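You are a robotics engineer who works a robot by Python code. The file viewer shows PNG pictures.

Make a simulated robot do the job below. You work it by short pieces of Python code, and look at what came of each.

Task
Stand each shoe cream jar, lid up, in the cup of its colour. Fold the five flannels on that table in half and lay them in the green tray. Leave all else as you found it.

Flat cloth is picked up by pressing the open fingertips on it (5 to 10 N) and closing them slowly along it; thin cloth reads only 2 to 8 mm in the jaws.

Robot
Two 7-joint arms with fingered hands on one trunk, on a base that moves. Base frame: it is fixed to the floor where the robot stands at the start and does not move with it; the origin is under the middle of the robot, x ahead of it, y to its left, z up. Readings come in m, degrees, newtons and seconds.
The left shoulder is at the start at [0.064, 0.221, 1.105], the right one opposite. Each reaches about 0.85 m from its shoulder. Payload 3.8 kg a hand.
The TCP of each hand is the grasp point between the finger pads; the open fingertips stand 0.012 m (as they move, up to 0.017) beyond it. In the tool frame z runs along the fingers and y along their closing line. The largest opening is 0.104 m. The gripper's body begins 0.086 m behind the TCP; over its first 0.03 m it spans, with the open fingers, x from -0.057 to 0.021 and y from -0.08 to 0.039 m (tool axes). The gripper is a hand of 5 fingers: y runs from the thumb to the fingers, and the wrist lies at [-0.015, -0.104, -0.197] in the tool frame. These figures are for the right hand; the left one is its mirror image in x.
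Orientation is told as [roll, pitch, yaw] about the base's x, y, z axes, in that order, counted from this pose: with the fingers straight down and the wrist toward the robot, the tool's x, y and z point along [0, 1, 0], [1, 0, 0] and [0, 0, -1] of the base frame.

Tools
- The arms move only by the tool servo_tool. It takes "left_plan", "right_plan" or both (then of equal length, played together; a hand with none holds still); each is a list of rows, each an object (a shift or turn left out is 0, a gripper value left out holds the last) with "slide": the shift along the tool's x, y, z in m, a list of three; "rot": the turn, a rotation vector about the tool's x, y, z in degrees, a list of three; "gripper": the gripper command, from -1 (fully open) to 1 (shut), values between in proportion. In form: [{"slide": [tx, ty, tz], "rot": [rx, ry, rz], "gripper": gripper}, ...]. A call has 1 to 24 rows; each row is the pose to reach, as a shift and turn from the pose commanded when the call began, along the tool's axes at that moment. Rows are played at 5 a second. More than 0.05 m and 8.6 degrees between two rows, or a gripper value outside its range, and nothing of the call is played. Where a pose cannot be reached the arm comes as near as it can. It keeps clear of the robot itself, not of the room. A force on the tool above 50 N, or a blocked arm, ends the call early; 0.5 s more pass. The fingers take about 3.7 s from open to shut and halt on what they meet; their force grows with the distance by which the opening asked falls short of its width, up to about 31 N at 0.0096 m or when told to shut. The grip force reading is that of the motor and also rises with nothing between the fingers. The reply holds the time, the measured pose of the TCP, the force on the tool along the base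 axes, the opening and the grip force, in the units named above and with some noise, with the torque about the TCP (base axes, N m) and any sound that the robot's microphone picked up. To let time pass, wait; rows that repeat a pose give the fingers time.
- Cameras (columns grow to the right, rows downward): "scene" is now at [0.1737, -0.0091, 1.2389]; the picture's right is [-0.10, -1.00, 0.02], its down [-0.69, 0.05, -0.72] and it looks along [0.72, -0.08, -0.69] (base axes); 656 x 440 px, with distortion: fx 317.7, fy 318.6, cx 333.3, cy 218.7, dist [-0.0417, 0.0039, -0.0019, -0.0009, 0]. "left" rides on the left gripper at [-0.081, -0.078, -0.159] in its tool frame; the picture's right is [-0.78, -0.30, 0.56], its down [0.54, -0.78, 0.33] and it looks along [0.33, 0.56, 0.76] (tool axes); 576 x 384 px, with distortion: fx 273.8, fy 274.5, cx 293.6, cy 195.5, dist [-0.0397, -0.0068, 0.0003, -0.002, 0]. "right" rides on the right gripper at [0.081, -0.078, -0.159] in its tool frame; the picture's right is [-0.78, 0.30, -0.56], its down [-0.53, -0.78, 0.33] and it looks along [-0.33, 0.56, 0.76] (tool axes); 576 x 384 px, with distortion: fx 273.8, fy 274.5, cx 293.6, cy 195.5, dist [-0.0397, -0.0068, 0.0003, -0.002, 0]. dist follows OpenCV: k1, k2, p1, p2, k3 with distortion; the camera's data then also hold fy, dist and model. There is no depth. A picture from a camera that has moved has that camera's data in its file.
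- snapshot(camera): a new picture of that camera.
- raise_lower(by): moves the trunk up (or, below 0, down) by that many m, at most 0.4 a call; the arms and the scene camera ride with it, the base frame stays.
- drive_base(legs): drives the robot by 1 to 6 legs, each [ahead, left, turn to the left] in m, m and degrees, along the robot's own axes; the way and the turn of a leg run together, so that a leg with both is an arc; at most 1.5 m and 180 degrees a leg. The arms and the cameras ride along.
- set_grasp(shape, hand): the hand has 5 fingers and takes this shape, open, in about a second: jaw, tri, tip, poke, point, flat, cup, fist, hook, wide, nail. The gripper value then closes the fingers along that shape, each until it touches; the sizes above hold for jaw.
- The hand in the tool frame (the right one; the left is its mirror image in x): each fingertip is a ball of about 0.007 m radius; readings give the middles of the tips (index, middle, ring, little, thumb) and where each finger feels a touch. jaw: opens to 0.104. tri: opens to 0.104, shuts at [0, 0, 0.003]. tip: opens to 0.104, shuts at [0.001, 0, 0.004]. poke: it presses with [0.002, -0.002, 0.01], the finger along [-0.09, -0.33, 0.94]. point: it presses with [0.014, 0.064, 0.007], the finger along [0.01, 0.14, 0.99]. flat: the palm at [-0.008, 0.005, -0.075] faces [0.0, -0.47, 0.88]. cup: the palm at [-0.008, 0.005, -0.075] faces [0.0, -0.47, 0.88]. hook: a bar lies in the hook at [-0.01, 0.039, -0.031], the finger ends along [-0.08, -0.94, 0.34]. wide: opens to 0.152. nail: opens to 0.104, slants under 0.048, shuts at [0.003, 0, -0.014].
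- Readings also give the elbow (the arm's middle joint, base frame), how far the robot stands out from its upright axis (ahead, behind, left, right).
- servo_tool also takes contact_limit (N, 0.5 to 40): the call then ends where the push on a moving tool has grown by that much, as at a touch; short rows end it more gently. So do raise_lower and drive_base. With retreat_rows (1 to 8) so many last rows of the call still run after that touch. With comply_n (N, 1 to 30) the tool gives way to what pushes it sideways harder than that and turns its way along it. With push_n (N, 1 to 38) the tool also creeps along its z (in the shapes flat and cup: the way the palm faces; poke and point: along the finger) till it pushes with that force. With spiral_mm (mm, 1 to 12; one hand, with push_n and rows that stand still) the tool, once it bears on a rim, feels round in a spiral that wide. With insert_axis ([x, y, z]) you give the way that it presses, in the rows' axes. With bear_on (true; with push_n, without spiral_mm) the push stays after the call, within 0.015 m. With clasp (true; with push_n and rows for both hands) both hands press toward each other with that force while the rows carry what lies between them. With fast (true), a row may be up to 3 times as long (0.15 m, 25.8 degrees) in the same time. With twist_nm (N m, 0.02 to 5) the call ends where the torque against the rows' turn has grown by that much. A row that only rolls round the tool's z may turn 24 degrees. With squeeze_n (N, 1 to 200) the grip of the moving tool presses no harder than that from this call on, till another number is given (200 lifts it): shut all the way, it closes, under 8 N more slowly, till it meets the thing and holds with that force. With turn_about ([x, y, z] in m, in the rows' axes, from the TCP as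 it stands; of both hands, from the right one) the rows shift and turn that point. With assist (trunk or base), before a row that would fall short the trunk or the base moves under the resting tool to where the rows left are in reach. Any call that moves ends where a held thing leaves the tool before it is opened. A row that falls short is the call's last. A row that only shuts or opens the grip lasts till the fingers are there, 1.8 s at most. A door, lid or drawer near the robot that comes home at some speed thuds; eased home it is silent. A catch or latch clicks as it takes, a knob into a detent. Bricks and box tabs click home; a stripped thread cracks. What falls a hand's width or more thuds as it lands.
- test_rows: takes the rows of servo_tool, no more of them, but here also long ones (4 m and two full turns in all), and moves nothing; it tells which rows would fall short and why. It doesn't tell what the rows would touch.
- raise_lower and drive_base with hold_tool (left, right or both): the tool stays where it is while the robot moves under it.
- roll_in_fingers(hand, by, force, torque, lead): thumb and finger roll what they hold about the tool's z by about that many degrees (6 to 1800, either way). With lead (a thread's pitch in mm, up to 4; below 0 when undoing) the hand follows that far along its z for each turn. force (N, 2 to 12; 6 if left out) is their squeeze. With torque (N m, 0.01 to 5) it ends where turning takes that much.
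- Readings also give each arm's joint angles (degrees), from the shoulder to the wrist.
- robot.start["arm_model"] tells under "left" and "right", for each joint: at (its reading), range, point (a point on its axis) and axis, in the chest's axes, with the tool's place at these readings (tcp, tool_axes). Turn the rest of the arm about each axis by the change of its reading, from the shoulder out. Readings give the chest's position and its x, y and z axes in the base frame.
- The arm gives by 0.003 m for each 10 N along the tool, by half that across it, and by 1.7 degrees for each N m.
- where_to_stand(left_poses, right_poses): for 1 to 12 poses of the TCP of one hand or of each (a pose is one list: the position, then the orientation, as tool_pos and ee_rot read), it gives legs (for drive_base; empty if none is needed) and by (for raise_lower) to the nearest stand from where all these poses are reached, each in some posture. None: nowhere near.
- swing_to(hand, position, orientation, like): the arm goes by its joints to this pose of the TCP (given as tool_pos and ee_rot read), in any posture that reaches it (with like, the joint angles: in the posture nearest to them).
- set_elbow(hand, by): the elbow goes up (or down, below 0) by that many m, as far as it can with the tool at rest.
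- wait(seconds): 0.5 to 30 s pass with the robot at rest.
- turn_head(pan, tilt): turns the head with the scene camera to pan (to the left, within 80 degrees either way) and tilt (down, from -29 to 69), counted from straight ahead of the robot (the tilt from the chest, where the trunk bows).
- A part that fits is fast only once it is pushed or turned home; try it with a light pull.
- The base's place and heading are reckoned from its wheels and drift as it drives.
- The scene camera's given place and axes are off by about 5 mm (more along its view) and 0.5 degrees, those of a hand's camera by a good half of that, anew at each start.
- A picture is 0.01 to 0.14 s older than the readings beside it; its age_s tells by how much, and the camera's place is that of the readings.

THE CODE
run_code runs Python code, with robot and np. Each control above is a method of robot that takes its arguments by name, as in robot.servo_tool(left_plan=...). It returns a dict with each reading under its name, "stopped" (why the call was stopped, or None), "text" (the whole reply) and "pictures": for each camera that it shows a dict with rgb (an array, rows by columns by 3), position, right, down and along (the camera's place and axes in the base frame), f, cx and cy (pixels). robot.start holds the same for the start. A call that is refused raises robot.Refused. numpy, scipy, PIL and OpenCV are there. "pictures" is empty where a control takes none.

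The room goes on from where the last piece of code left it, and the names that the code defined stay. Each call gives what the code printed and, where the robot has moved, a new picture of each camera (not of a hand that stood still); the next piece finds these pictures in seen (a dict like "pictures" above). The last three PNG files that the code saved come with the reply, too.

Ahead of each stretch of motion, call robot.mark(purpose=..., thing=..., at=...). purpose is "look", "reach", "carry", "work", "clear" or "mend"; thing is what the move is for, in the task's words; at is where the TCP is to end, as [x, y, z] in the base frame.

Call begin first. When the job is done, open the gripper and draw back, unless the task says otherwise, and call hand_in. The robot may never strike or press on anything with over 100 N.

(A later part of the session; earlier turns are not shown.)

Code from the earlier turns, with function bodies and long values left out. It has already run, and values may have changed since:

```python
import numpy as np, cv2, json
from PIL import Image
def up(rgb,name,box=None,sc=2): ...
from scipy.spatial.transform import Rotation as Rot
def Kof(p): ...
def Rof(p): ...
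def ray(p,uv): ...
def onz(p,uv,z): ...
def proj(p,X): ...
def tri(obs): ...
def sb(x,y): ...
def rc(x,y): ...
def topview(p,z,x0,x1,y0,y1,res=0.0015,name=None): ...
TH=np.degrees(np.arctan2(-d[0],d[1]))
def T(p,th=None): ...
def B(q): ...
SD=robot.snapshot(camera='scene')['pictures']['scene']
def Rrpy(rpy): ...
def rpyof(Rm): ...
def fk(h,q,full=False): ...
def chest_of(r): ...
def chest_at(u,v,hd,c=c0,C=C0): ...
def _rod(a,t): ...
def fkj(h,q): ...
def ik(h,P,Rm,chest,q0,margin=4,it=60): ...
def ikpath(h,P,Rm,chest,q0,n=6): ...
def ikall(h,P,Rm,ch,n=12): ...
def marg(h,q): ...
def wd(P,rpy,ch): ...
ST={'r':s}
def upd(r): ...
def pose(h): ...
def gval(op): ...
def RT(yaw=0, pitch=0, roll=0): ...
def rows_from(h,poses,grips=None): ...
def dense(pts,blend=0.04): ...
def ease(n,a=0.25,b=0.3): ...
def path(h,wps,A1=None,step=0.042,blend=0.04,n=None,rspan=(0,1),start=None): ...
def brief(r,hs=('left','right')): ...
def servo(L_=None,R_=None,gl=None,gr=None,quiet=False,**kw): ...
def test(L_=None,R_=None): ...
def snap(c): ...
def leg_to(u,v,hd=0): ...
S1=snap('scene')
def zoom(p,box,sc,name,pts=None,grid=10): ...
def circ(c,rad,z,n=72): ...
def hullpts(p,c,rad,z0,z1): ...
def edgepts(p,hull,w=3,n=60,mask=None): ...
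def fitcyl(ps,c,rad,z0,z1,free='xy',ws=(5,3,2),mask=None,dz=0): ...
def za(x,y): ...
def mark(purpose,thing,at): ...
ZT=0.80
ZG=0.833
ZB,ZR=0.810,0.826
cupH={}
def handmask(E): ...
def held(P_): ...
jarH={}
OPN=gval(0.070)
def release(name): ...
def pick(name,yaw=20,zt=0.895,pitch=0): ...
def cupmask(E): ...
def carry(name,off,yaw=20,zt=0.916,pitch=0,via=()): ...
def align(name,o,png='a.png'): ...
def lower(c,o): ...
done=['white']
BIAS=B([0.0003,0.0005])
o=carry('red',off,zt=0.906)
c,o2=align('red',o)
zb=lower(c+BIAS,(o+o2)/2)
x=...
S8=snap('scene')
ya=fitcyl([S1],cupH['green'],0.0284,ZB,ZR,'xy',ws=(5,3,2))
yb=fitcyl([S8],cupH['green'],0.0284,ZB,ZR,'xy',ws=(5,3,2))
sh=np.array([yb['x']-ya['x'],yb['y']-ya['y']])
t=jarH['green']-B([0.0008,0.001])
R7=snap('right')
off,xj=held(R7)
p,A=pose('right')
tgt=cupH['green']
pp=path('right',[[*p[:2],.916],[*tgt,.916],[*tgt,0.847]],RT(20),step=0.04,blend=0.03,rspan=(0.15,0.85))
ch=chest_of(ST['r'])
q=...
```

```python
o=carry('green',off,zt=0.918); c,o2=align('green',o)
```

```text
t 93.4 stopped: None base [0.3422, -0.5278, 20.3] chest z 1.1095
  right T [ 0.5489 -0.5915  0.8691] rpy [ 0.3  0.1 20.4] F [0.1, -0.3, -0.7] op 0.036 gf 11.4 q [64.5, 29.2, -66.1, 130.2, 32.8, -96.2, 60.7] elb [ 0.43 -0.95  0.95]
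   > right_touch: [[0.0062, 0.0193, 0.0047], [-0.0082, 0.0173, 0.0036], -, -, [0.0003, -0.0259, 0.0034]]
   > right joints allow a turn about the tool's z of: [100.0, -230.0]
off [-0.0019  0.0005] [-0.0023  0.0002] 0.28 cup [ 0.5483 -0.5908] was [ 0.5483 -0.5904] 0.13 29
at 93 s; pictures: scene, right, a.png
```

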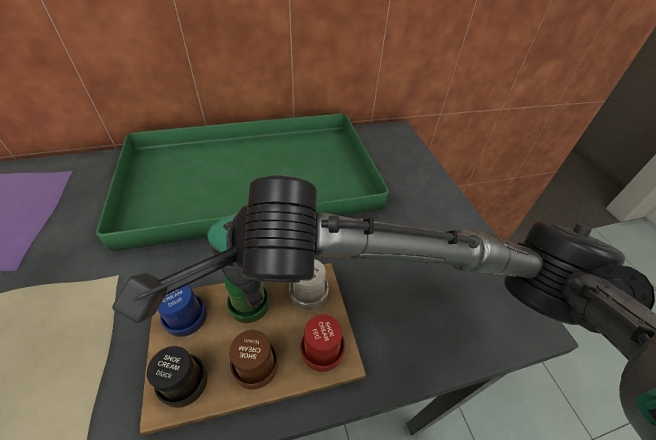

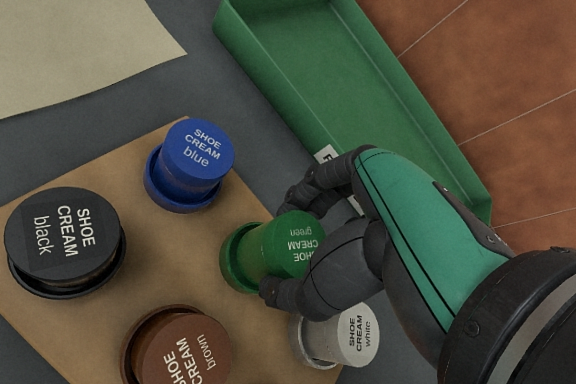

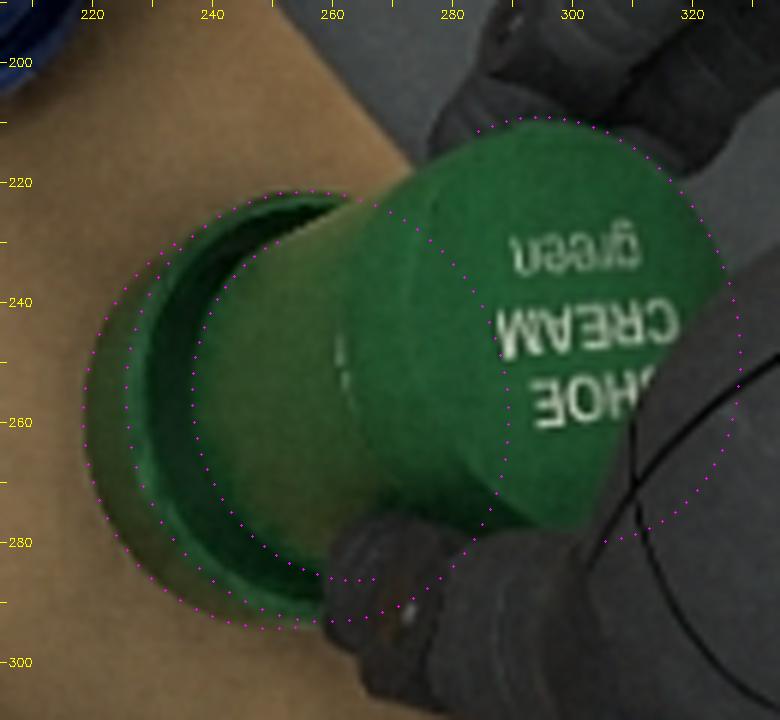

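```python
zb=lower(c+BIAS,(o+o2)/2)
if zb<0.8175:
    done.append('green'); release('green')
def topT(p,z,u0,u1,v0,v1,res=0.001,name=None,grid=0.05,marks=None):
    us=np.arange(u1,u0,-res); vs=np.arange(v1,v0,-res)
    U,V=np.meshgrid(us,vs,indexing='ij')
    pts=B(np.c_[U.ravel(),V.ravel(),np.full(U.size,z)])
    c=(pts-p['position'])@Rof(p)
    uv=proj(p,pts); bad=(c[:,2]<0.02)|(np.hypot(c[:,0],c[:,1])/np.maximum(c[:,2],1e-3)>1.5)
    uv[bad]=-100; uv=uv.reshape(U.shape+(2,)).astype(np.float32)
    raw=cv2.remap(p['rgb'],uv[...,0],uv[...,1],cv2.INTER_CUBIC); im=np.ascontiguousarray(raw.copy())
    if name or marks is not None:
        for u in np.arange(np.ceil(u0/grid)*grid,u1,grid):
            r_=int(round((u1-u)/res)); cv2.putText(im,'%.2f'%u,(2,r_+4),0,0.38,(255,255,255),1)
            for v in np.arange(np.ceil(v0/grid)*grid,v1,grid): cv2.circle(im,(int(round((v1-v)/res)),r_),1,(255,255,255),-1)
        for v in np.arange(np.ceil(v0/grid)*grid,v1,grid): cv2.putText(im,'%.2f'%v,(int(round((v1-v)/res))-18,12),0,0.38,(255,255,255),1)
        for m in (marks if marks is not None else []): cv2.drawMarker(im,(int(round((v1-m[1])/res)),int(round((u1-m[0])/res))),(255,0,0),cv2.MARKER_CROSS,9,1)
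        if name: Image.fromarray(im).save(name)
        return im
    return raw
topT(S8,0.803,0.35,1.1,-0.95,0.0,name='a.png');topT(S8,0.84,0.6,1.1,-0.95,-0.25,name='b.png');topT(SD,0.802,0.33,0.75,-0.45,0.55,name='c.png');
```

```text
t 95.3 stopped: stopped in row 7 (right hand): the force on the tool changed by as much as was asked; the commanded pose now lies on the row's line, as far along as the tool got base [0.3422, -0.5277, 20.3] chest z 1.1095
  right T [ 0.5504 -0.5904  0.8495] rpy [ 0.2  0.1 20.4] F [0.0, -0.2, -0.6] op 0.0374 gf 12.1 q [62.7, 29.7, -67.8, 129.1, 30.1, -93.7, 60.6] elb [ 0.42 -0.95  0.94]
   > right_touch: [[0.0074, 0.0185, 0.004], [-0.0074, 0.018, 0.0029], -, -, [-0.0002, -0.0266, 0.003]]
   > right joints allow a turn about the tool's z of: [30.0, -230.0]
   > stopped in row 7 (right hand): the force on the tool changed by as much as was asked; the commanded pose now lies on the row's line, as far along as the tool got
jar foot z 0.8157
at 97 s; pictures: scene, right, a.png, b.png, c.png
```

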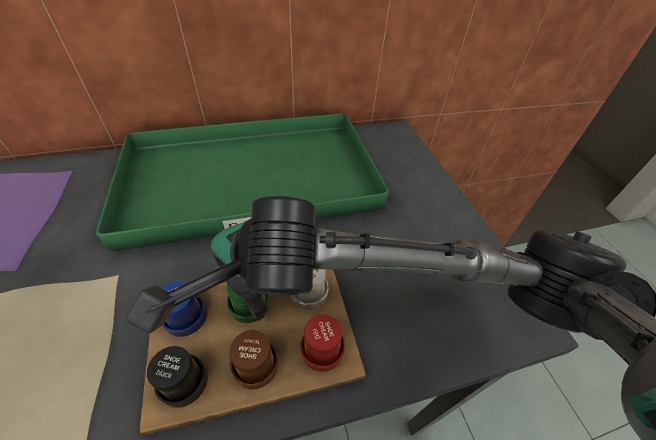

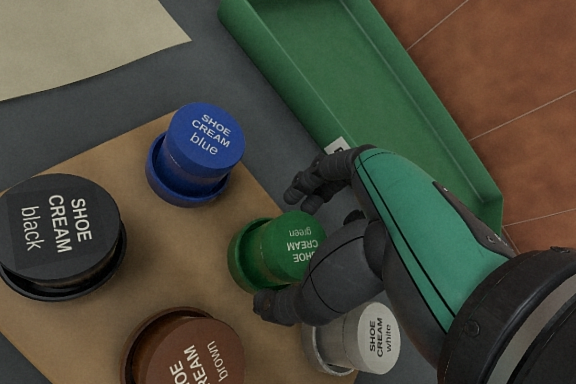

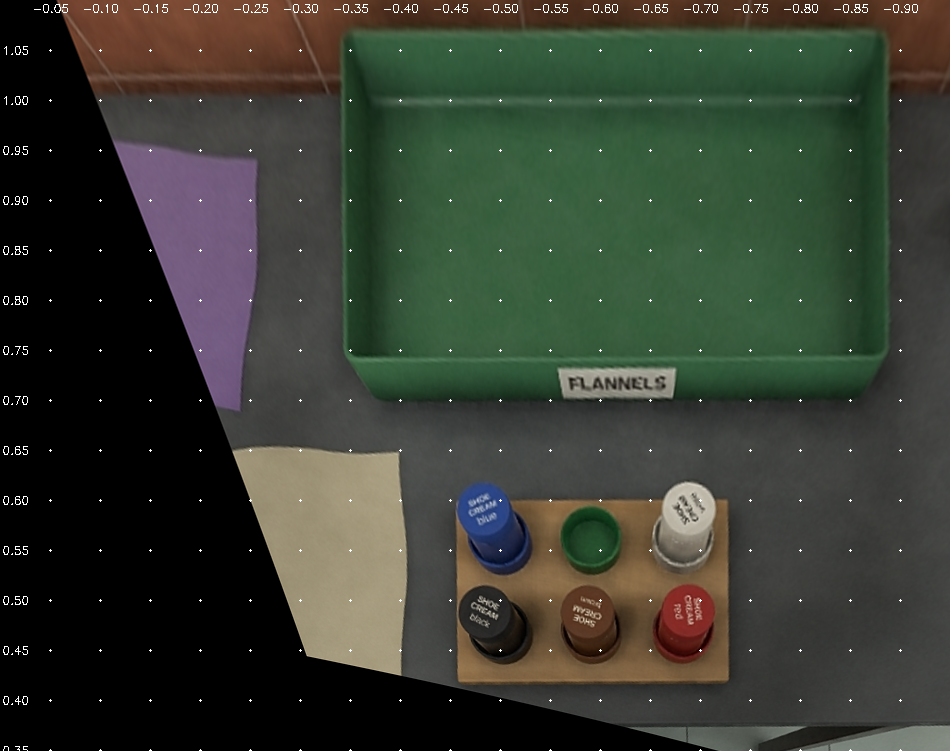

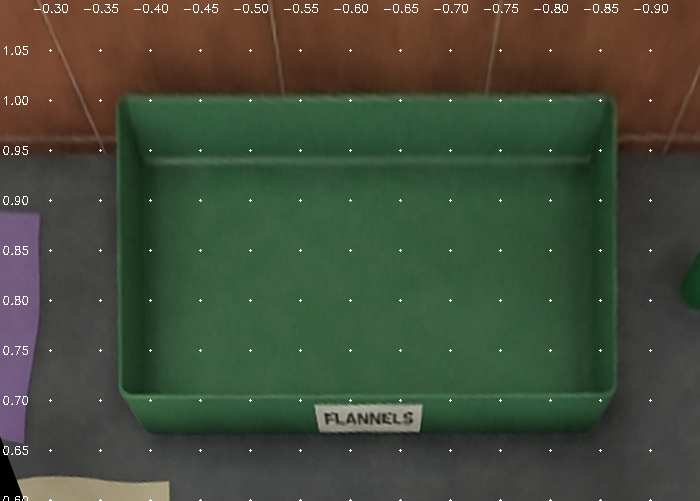

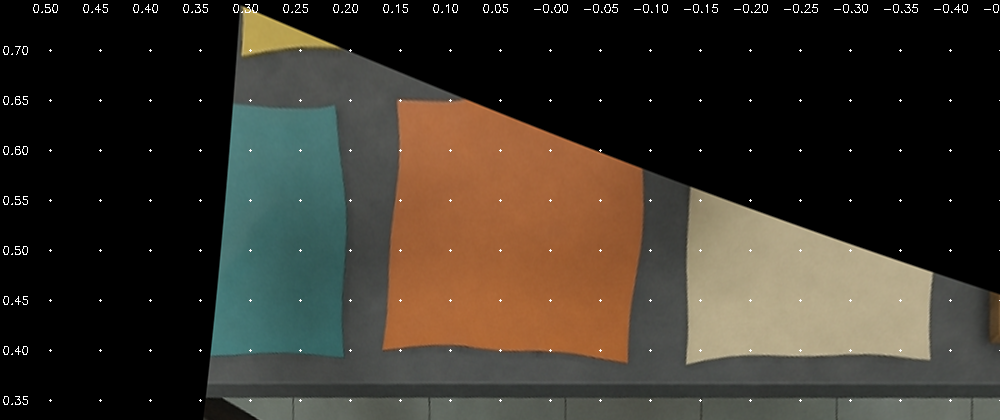

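```python
def base(): 
    x,y,a=ST['r']['robot x, y, heading']; return np.r_[T([x,y]),a-TH]
print(base())
bu,bv,_=base()
for d,ro in ((0.105,0),(0.105,5),(0.10,8),(0.095,10),(0.09,12)):
    pr=pose('right')[0]
    Rr=[([*pr[:2],0.93],RT(20)),(B([bu+0.48,bv-d,0.97]),RT(0,0,ro))]
    Ll=[pose('left'),(B([bu+0.48,bv+d,0.97]),RT(0,0,-ro))]
    print(d,ro,end=' '); tx=robot.test_rows(left_plan=rows_from('left',Ll),right_plan=rows_from('right',Rr))['text']; print([l for l in tx.split('\n') if 'fingertips' not in l])
Sx=snap('scene'); zoom(Sx,(110,180,330,345),5,'a.png')
p,A=pose('right'); cam=p+A@np.array([0.081,-0.078,-0.159]); 
zoom(Sx,(110,260,210,345),8,'b.png',proj(Sx,np.array([cam,cam+A@[0.02,0,0],cam+A@[0.03,0,0],cam+A@[0.04,0,0]])));
```

```text
[ 0.1406 -0.6131  0.2611]
0.105 0 ['every row is in reach']
0.105 5 ['every row is in reach']
0.1 8 ['every row is in reach']
0.095 10 ['every row is in reach']
0.09 12 ['every row is in reach']
at 97 s; pictures: scene, a.png, b.png
```

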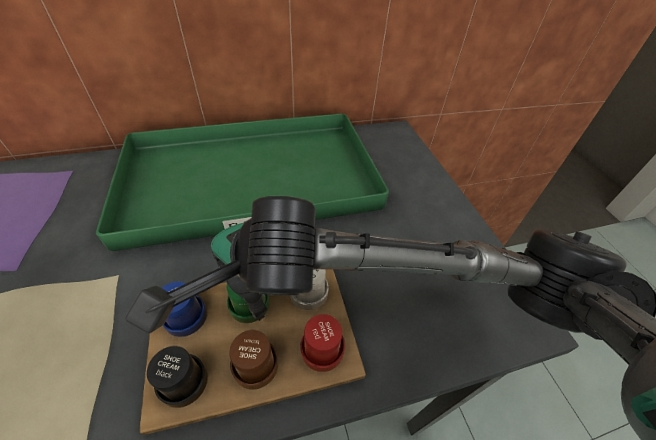

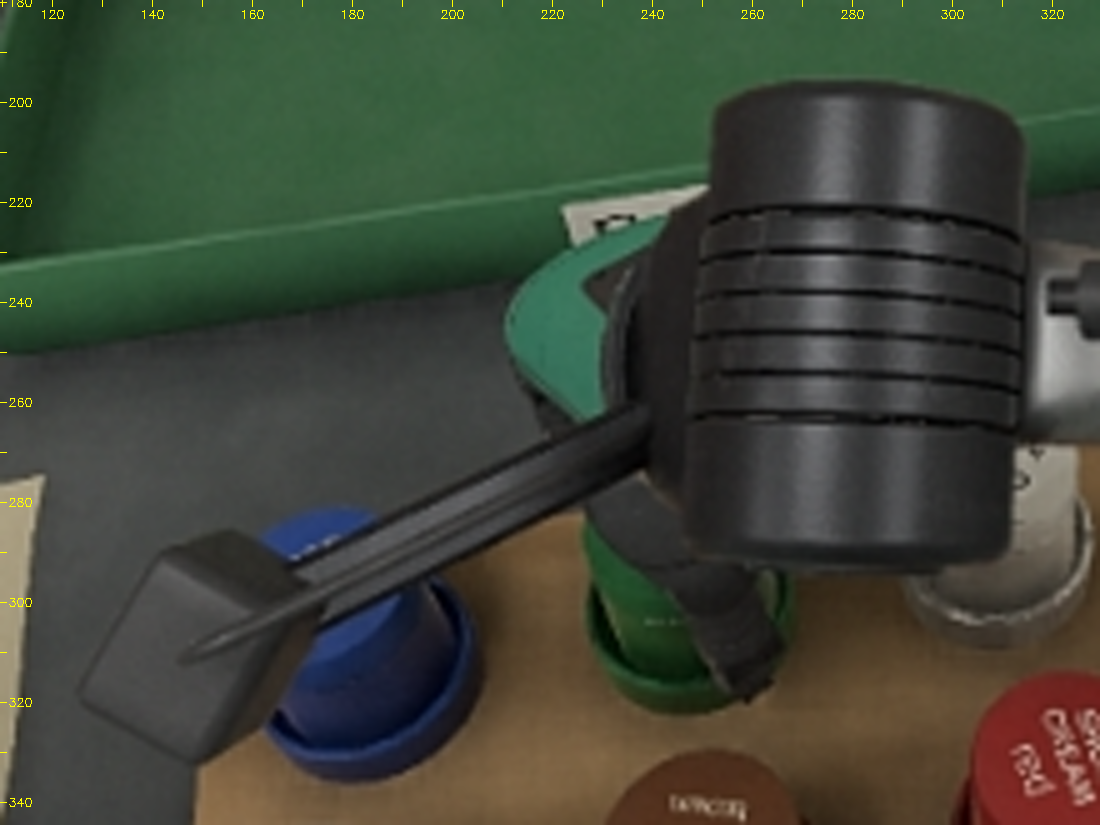

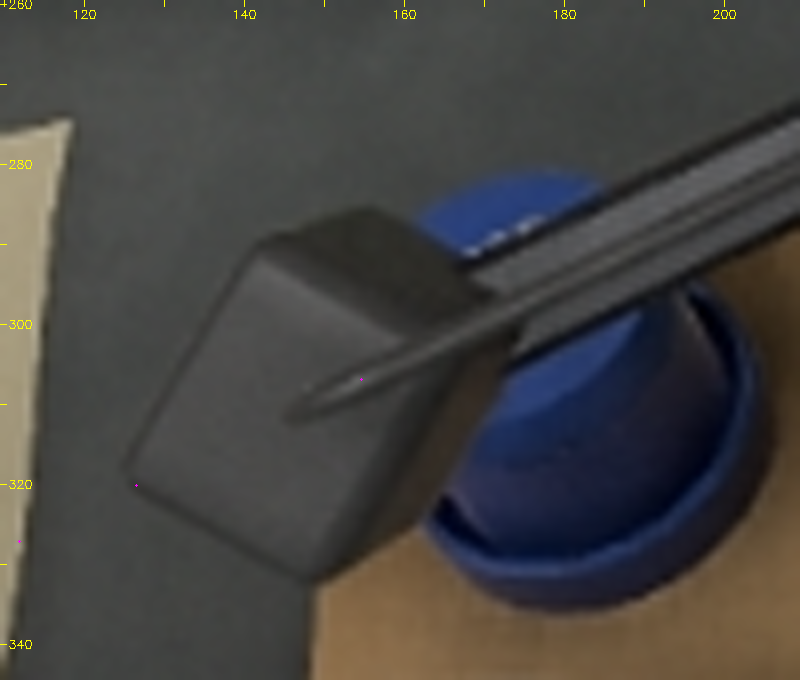

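```python
RO=6; DH=0.098; OP0=0.056
def both(wl,wr,Al,Ar,step=0.04,blend=0.04,rspan=(0,1)):
    n=max(len(path('left',wl,Al,step,blend,rspan=rspan)),len(path('right',wr,Ar,step,blend,rspan=rspan)))
    return path('left',wl,Al,step,blend,n,rspan),path('right',wr,Ar,step,blend,n,rspan)
mark("clear","green shoe cream jar",B([bu+0.48,bv-DH,0.97]))
r=upd(robot.set_grasp(shape='tri',hand='left'))
pr=pose('right')[0]
Ll,Rr=both([B([bu+0.48,bv+DH+0.005,0.97])],[[*pr[:2],0.94],B([bu+0.48,bv-DH-0.005,0.97])],RT(0,0,-RO),RT(0,0,RO),rspan=(0.3,1))
print(len(Ll))
cur=gval(0.066)
r=servo(Ll,Rr,gl=[gval(OP0)]*len(Ll),gr=[None]*(len(Rr)-4)+[gval(OP0)]*4)
mark("reach","cream flannel",B([0.522,-0.28-DH,0.81]))
r=upd(robot.drive_base(legs=[leg_to(0.045,-0.278)])); brief(r); print(base())
r=upd(robot.turn_head(pan=0,tilt=42))
S9=snap('scene'); topT(S9,0.802,0.33,1.05,-0.75,0.25,name='a.png');
```

```text
9
t 100.1 stopped: None base [0.3422, -0.5278, 20.3] chest z 1.1098
  left T [ 0.6209 -0.5102  0.97  ] rpy [-5.8 -0.1  0.3] F [0.8, 0.0, -0.2] op 0.056 gf 0.0 q [79.2, 47.4, -55.6, 127.4, 54.3, -95.6, 68.5] elb [ 0.41 -0.19  1.04]
  right T [ 0.6203 -0.7161  0.971 ] rpy [ 5.6 -0.4 -0.1] F [-0.1, 0.0, 0.4] op 0.0568 gf 0.2 q [66.9, 41.2, -42.5, 128.3, 47.1, -103.3, 61.8] elb [ 0.41 -1.01  0.99]
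   > left joints allow a turn about the tool's z of: [220.0, -130.0]
   > right joints allow a turn about the tool's z of: [130.0, -230.0]
t 102.6 stopped: None base [0.131, -0.239, 20.1] chest z 1.1098
  left T [ 0.5234 -0.1648  0.9699] rpy [-6.1 -0.2  0.1] F [0.4, 0.0, -0.5] op 0.056 gf 0.1 q [79.1, 47.6, -55.5, 127.5, 54.4, -95.4, 68.4] elb [0.31 0.15 1.04]
  right T [ 0.5222 -0.3711  0.9712] rpy [ 5.5 -0.4 -0.2] F [-0.3, 0.1, 0.5] op 0.0565 gf 0.2 q [66.9, 41.3, -42.4, 128.3, 47.1, -103.3, 61.8] elb [ 0.31 -0.67  0.99]
[ 0.0412 -0.2694  0.0611]
at 104 s; pictures: scene, right, left, a.png
```

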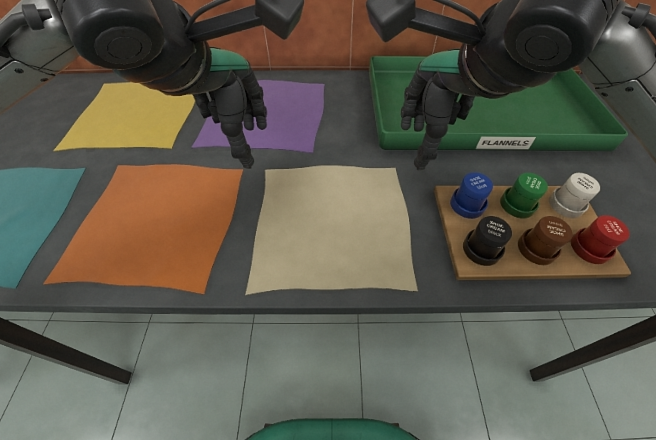

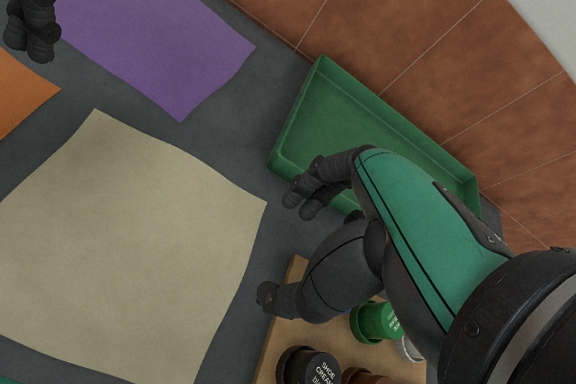

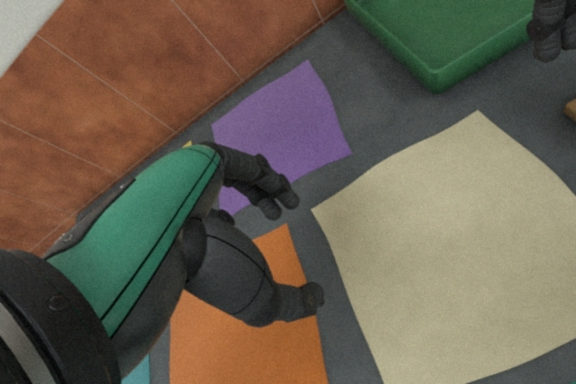

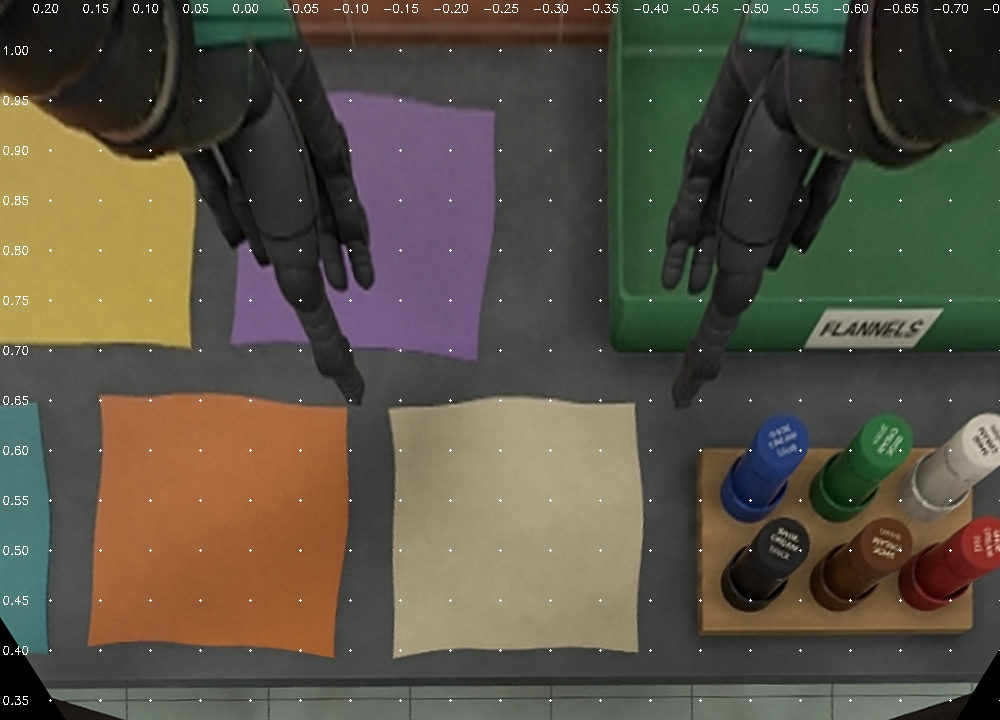

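```python
from scipy import ndimage as ndi
def clothmask(P_,cen,half=0.17,z=0.802,seed=None,thr=11):
    u0,u1,v0,v1=cen[0]-half,cen[0]+half,cen[1]-half,cen[1]+half
    raw=topT(P_,z,u0,u1,v0,v1); lab=cv2.cvtColor(cv2.GaussianBlur(raw,(0,0),1.0),cv2.COLOR_RGB2LAB).astype(float)
    sd=cen if seed is None else seed; i,j=int((u1-sd[0])*1000),int((v1-sd[1])*1000)
    ref=np.median(lab[i-8:i+8,j-8:j+8].reshape(-1,3),0)
    tab=np.array([78,128,128.]); w=np.array([0.3,1,1])
    dref=np.linalg.norm((lab-ref)*w,axis=2); D=np.linalg.norm((ref-tab)*w)
    m=ndi.binary_opening(dref<D*0.5,iterations=1); lb,_=ndi.label(m); m=ndi.binary_fill_holes(lb==lb[i,j])
    I,J=np.nonzero(m); return np.c_[u1-I*0.001,v1-J*0.001],m,raw
def corners(pts):
    out={}
    for n,d in dict(FL=(1,1),FR=(1,-1),NL=(-1,1),NR=(-1,-1)).items():
        sc=pts@np.array(d); k=sc>=sc.max()-0.0011; out[n]=pts[k].mean(0)
    return out
L9=snap('left');R9=snap('right')
ims=[]
for nm,P_ in (('scene',S9),('left',L9),('right',R9)):
    pts,m,raw=clothmask(P_,(0.52,-0.264)); print(nm,corners(pts),len(pts)); raw=raw.copy(); raw[m^ndi.binary_erosion(m)]=(255,0,255); ims.append(raw[:340,:340])
Image.fromarray(np.hstack(ims)).save('a.png')
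print(ST['r']['left_fingertips'],ST['r']['right_fingertips'])
```

```text
scene {'FL': array([ 0.6402, -0.1398]), 'FR': array([ 0.6457, -0.3827]), 'NL': array([ 0.3938, -0.1438]), 'NR': array([ 0.3998, -0.3862])} 60691
left {'FL': array([ 0.6432, -0.1418]), 'FR': array([ 0.6467, -0.3907]), 'NL': array([ 0.4215, -0.1452]), 'NR': array([ 0.4025, -0.3188])} 58309
right {'FL': array([ 0.6402, -0.1398]), 'FR': array([ 0.6472, -0.3842]), 'NL': array([ 0.404 , -0.2158]), 'NR': array([ 0.4198, -0.3882])} 56790
[[-0.0078, 0.0342, 0.0039], [0.0097, 0.0349, 0.0035], [0.0243, -0.007, -0.0561], [0.0364, -0.0074, -0.0623], [0.0005, -0.0357, 0.0035]] [[0.0091, 0.0354, 0.0042], [-0.0091, 0.0353, 0.004], [-0.0248, -0.0065, -0.0556], [-0.0351, -0.0079, -0.0616], [-0.0003, -0.0357, 0.0029]]
at 104 s; pictures: a.png
```

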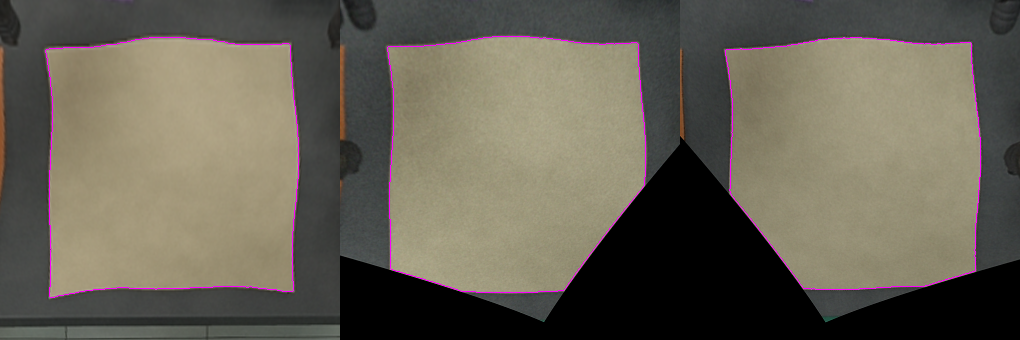

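```python
PL=np.array([0.520,-0.170]);PR=np.array([0.5225,-0.366])
mark("reach","cream flannel",B([*PR,0.813]))
Ll,Rr=both([B([*PL,0.86]),B([*PL,0.819])],[B([*PR,0.86]),B([*PR,0.819])],RT(0,0,-RO),RT(0,0,RO),step=0.035)
r=servo(Ll,Rr)
def still(n): return [pose('left')]*n,[pose('right')]*n
r=servo(*still(5),push_n=6)
print(r['left_fingertips'],r['right_fingertips'])
```

```text
t 106.0 stopped: None base [0.1347, -0.2366, 20.1] chest z 1.1101
  left T [ 0.5199 -0.1701  0.82  ] rpy [-6.1 -0.1  0.2] F [0.2, -0.1, 0.1] op 0.056 gf 0.0 q [63.2, 51.0, -67.4, 127.0, 33.6, -79.2, 73.0] elb [0.28 0.16 0.99]
  right T [ 0.5224 -0.3657  0.8195] rpy [ 6.1 -0.3 -0.2] F [0.0, -0.4, 0.2] op 0.0565 gf 0.0 q [49.1, 45.4, -52.7, 126.6, 28.4, -84.1, 64.6] elb [ 0.26 -0.68  0.94]
   > left joints allow a turn about the tool's z of: [230.0, -100.0]
   > right joints allow a turn about the tool's z of: [40.0, -230.0]
t 107.5 stopped: None base [0.1348, -0.2366, 20.1] chest z 1.1102
  left T [ 0.5205 -0.1699  0.8142] rpy [-6.  -0.6  0.3] F [0.3, 2.7, 7.8] op 0.0557 gf 0.0 q [62.4, 50.9, -67.8, 126.6, 32.1, -78.6, 73.4] elb [0.28 0.16 0.98]
  right T [ 0.522  -0.3654  0.8134] rpy [ 5.8 -0.5 -0. ] F [1.3, -2.5, 5.1] op 0.0565 gf 0.0 q [48.5, 45.3, -53.2, 126.1, 27.3, -83.4, 64.5] elb [ 0.26 -0.68  0.94]
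   > left_touch: [-, [0.0134, 0.034, 0.012], -, -, -]
   > left joints allow a turn about the tool's z of: [230.0, -100.0]
   > right joints allow a turn about the tool's z of: [40.0, -230.0]
[[-0.0078, 0.0342, 0.0039], [0.0097, 0.0349, 0.0035], [0.0243, -0.007, -0.0561], [0.0364, -0.0074, -0.0623], [0.0005, -0.0357, 0.0035]] [[0.0088, 0.0346, 0.0036], [-0.0088, 0.0354, 0.0034], [-0.0248, -0.0065, -0.0556], [-0.0351, -0.0079, -0.0616], [-0.0003, -0.0357, 0.0029]]
at 108 s; pictures: scene, right, left
```

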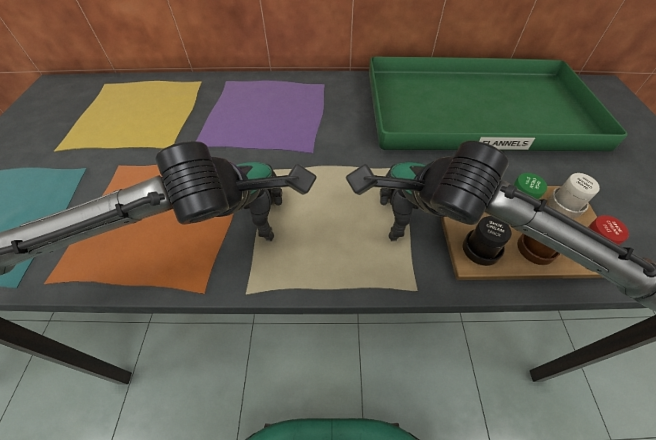

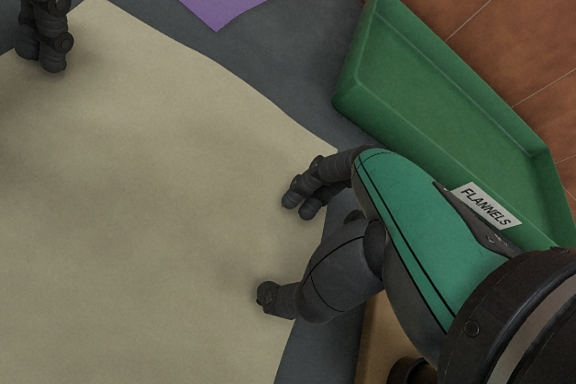

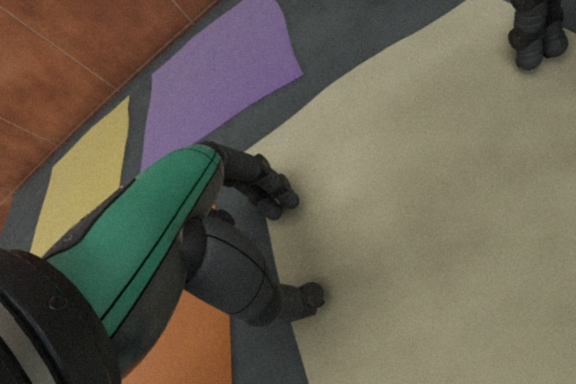

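```python
def cop(r):
    for h in ('left','right'):
        F=T(r[h+'_force']);M=T(r[h+'_ft_torque']); print(h,'F',F,'M',M,'cop u,v',np.round([(-M[1]+(-0.011)*F[0])/F[2],(M[0]+(-0.011)*F[1])/F[2]],4))
r=upd(robot.snapshot(camera='scene')); cop(r); print(r['text'])
Lz=snap('left');Rz=snap('right')
Image.fromarray(np.hstack([zoom(Lz,(230,150,350,340),4,None),zoom(Rz,(230,150,350,340),4,None)])).save('a.png')
```

```text
Traceback (most recent call last):
  File "code40", line 5, in <module>
    r=upd(robot.snapshot(camera='scene')); cop(r); print(r['text'])
                                           ~~~^^^
  File "code40", line 4, in cop
    F=T(r[h+'_force']);M=T(r[h+'_ft_torque']); print(h,'F',F,'M',M,'cop u,v',np.round([(-M[1]+(-0.011)*F[0])/F[2],(M[0]+(-0.011)*F[1])/F[2]],4))
        ~^^^^^^^^^^^^
KeyError: 'left_force'
at 108 s; pictures: none, as the robot has not moved
```

```python
cop(ST['r']); print(ST['r']['text'])
Lz=snap('left');Rz=snap('right')
Image.fromarray(np.hstack([zoom(Lz,(230,150,350,340),4,None),zoom(Rz,(230,150,350,340),4,None)])).save('a.png')
```

```text
left F [1.207  2.4337 7.8   ] M [ 0.0589 -0.0428  0.1   ] cop u,v [0.0038 0.0041]
right F [ 0.3647 -2.7941  5.1   ] M [-0.0104 -0.1452 -0.05  ] cop u,v [0.0277 0.004 ]
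clock: 107.5
left_tool_pos: [0.5472, 0.0187, 0.8142]
left_ee_rot: [-6.0, -0.6, 20.3]
left_force: [0.3, 2.7, 7.8]
left_mean force: [0.39, 1.19, 3.59]
left_ft_torque: [0.07, -0.02, 0.1]
left_opening: 0.0557
left_finger_force: 0.0
left_shape: tri
left_fingertips: [[-0.0078, 0.0342, 0.0039], [0.0097, 0.0349, 0.0035], [0.0243, -0.007, -0.0561], [0.0364, -0.0074, -0.0623], [0.0005, -0.0357, 0.0035]]
left_touch: [-, [0.0134, 0.034, 0.012], -, -, -]
left_joint angles: [62.4, 50.9, -67.8, 126.6, 32.1, -78.6, 73.4]
left_elbow: [0.2031, 0.2468, 0.9829]
right_tool_pos: [0.6156, -0.1644, 0.8134]
right_ee_rot: [5.8, -0.5, 20.0]
right_force: [1.3, -2.5, 5.1]
right_mean force: [0.61, -1.26, 2.53]
right_ft_torque: [0.04, -0.14, -0.05]
right_opening: 0.0565
right_finger_force: 0.0
right_shape: tri
right_fingertips: [[0.0088, 0.0346, 0.0036], [-0.0088, 0.0354, 0.0034], [-0.0248, -0.0065, -0.0556], [-0.0351, -0.0079, -0.0616], [-0.0003, -0.0357, 0.0029]]
right_joint angles: [48.5, 45.3, -53.2, 126.1, 27.3, -83.4, 64.5]
right_elbow: [0.475, -0.551, 0.9369]
left joints allow a turn about the tool's z of: [230.0, -100.0]
right joints allow a turn about the tool's z of: [40.0, -230.0]
trunk travel left (down, up): [-0.185, 0.272]
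robot x, y, heading: [0.1348, -0.2366, 20.1]
stands out: [0.55, 0.38, 0.5, 0.48]
chest position: [0.1556, -0.2289, 1.1102]
chest axes: [[0.9217, 0.3378, -0.1909], [-0.3441, 0.9389, 0.0001], [0.1792, 0.0656, 0.9816]]
head pan, tilt: [0.0, 42.0]
at 108 s; pictures: a.png
```

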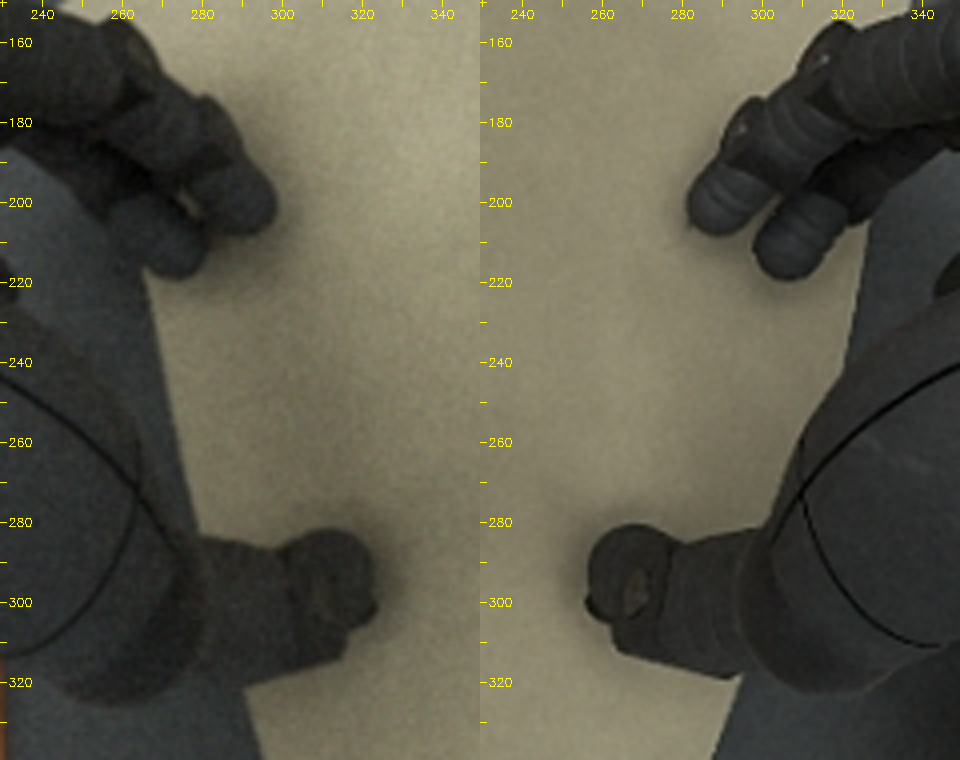

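```python
mark("work","cream flannel",pose('right')[0])
n=14
gs=list(np.linspace(gval(OP0),1,n+1)[1:])+[1,1]
pl_,pr_=pose('left'),pose('right')
Ll=[pl_]*len(gs); Rr=[(pr_[0],Rot.from_rotvec(B([0,1,0])*np.radians(-0.6)).as_matrix()@pr_[1])]*len(gs)
r=servo(Ll,Rr,gl=gs,gr=gs,push_n=7,squeeze_n=25); cop(r)
print(r['left_fingertips'],r['right_fingertips'])
Lz=snap('left');Rz=snap('right');Sz=snap('scene')
Image.fromarray(np.hstack([zoom(Lz,(230,150,390,340),4,None),zoom(Rz,(190,150,350,340),4,None)])).save('a.png')
zoom(Sz,(220,140,450,310),5,'b.png');
```

```text
t 108.8 stopped: stopped in row 3 (left hand): the held thing left the tool; the commanded pose is now the measured one base [0.1348, -0.2366, 20.1] chest z 1.1103
  left T [ 0.5217 -0.1706  0.8139] rpy [-6.1 -0.4  0.2] F [2.1, -0.1, 5.6] op 0.0397 gf 0.2 q [62.5, 50.8, -67.7, 126.4, 32.4, -78.4, 73.1] elb [0.28 0.16 0.98]
  right T [ 0.5232 -0.3649  0.8129] rpy [ 5.7 -1.1 -0.2] F [0.4, 0.0, 0.8] op 0.029 gf 8.2 q [48.4, 45.1, -53.5, 126.4, 26.3, -83.5, 64.9] elb [ 0.26 -0.68  0.94]
   > left joints allow a turn about the tool's z of: [230.0, -100.0]
   > right joints allow a turn about the tool's z of: [40.0, -230.0]
   > stopped in row 3 (left hand): the held thing left the tool; the commanded pose is now the measured one
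left F [ 1.9386 -0.8135  5.6   ] M [ 0.0777 -0.0496  0.05  ] cop u,v [0.0051 0.0155]
right F [ 0.3758 -0.1371  0.8   ] M [ 0.0119 -0.0256  0.01  ] cop u,v [0.0269 0.0168]
[[-0.0089, 0.0322, 0.0044], [0.0093, 0.027, 0.0029], [0.0247, -0.008, -0.056], [0.036, -0.0086, -0.0613], [0.0, -0.0201, 0.0012]] [[0.0083, 0.0188, 0.0029], [-0.0086, 0.0232, 0.0028], [-0.0246, -0.007, -0.0602], [-0.0359, -0.0077, -0.0663], [0.0014, -0.0124, 0.001]]
at 109 s; pictures: scene, right, a.png, b.png
```

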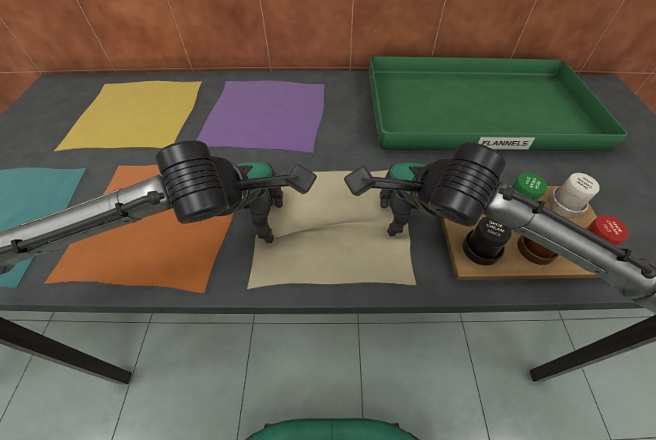

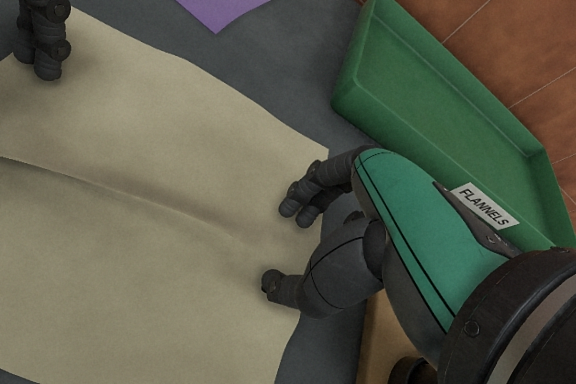

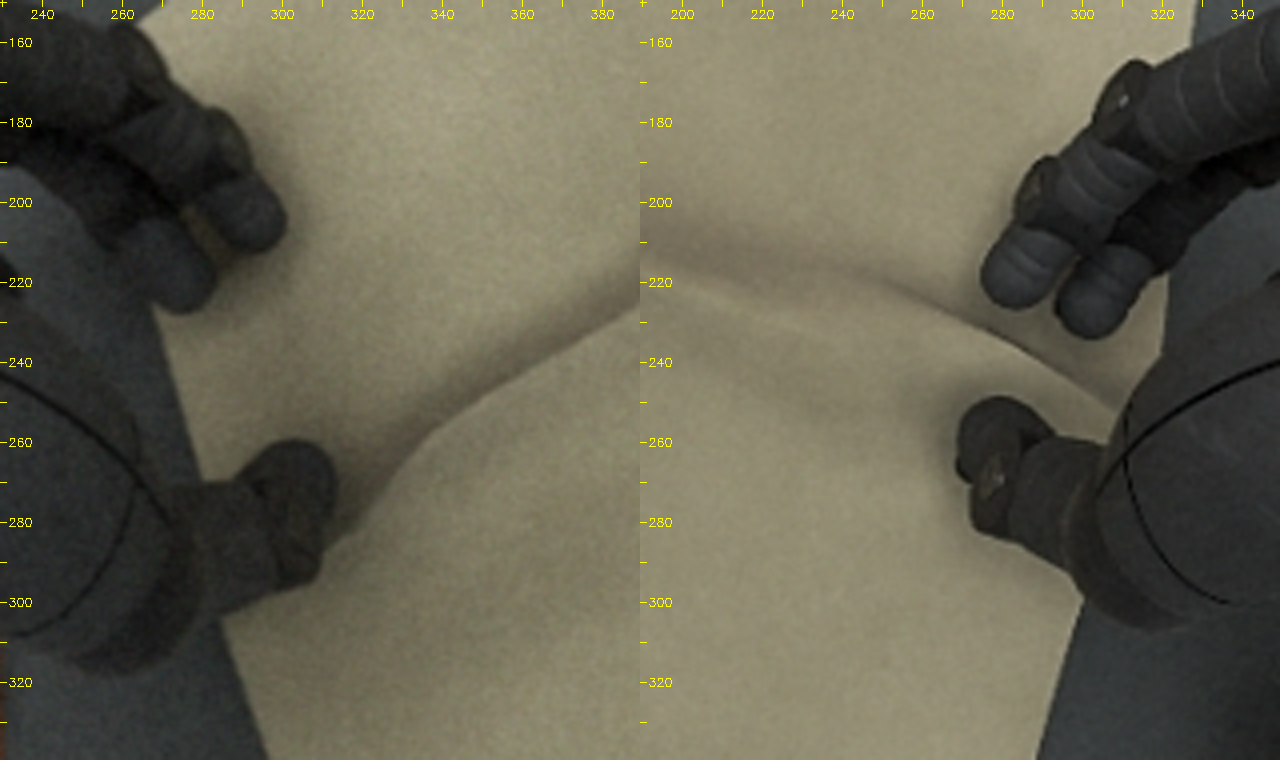

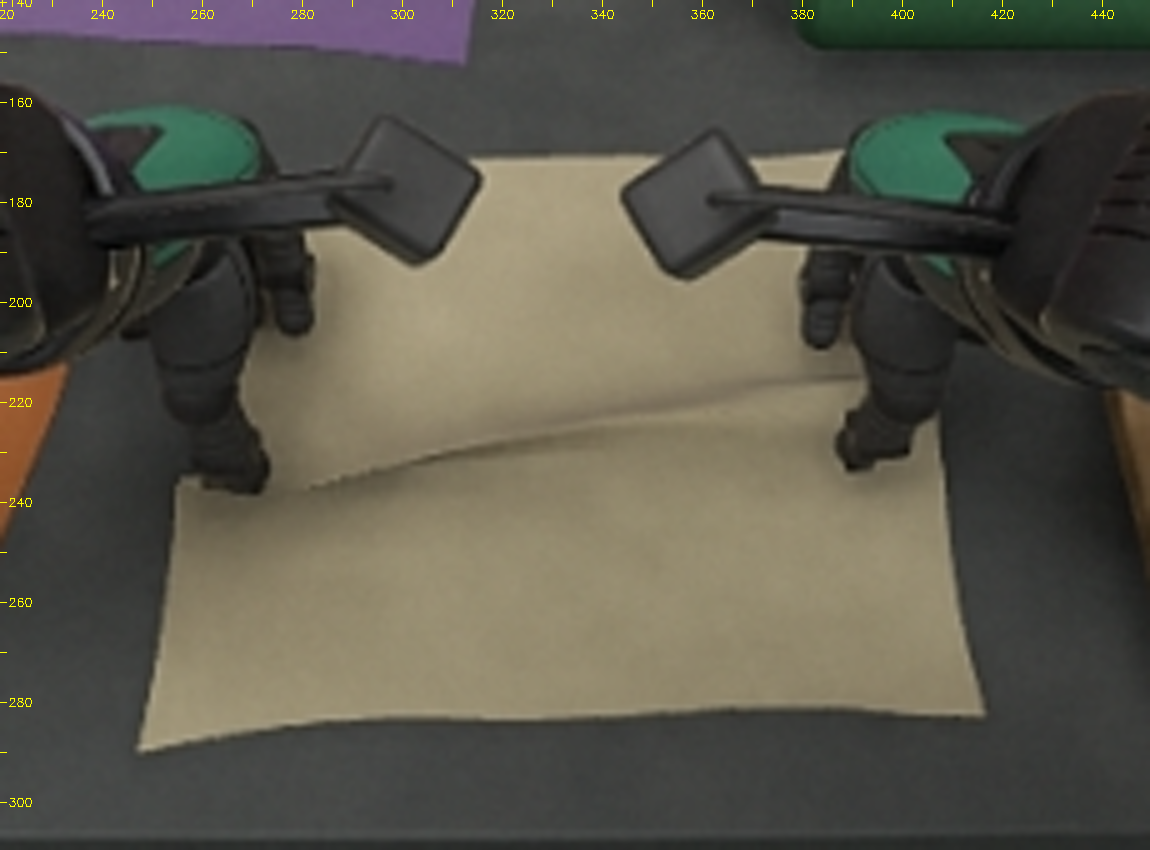

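```python
Lz=snap('left');Rz=snap('right');Sz=snap('scene')
Image.fromarray(np.hstack([zoom(Lz,(230,150,390,340),4,None),zoom(Rz,(190,150,350,340),4,None)])).save('a.png')
Image.fromarray(np.hstack([topT(P_,0.802,0.36,0.68,-0.42,-0.10,res=0.0007,marks=[]) for P_ in (Lz,Sz,Rz)])).save('b.png')
print(robot.test_rows(left_plan=[{'slide':[0,0,0]}],right_plan=[{'slide':[0,0,0]}])['text'])
```

```text
every row is in reach
left fingertips at the last pose, as now bent (base frame): [[0.578, 0.019, 0.808], [0.575, 0.037, 0.806], [0.53, 0.044, 0.863], [0.524, 0.055, 0.869], [0.519, 0.007, 0.808]]
right fingertips at the last pose, as now bent (base frame): [[0.64, -0.146, 0.81], [0.648, -0.162, 0.808], [0.619, -0.194, 0.866], [0.622, -0.206, 0.87], [0.588, -0.174, 0.809]]
at 111 s; pictures: scene, right, left, a.png, b.png
```

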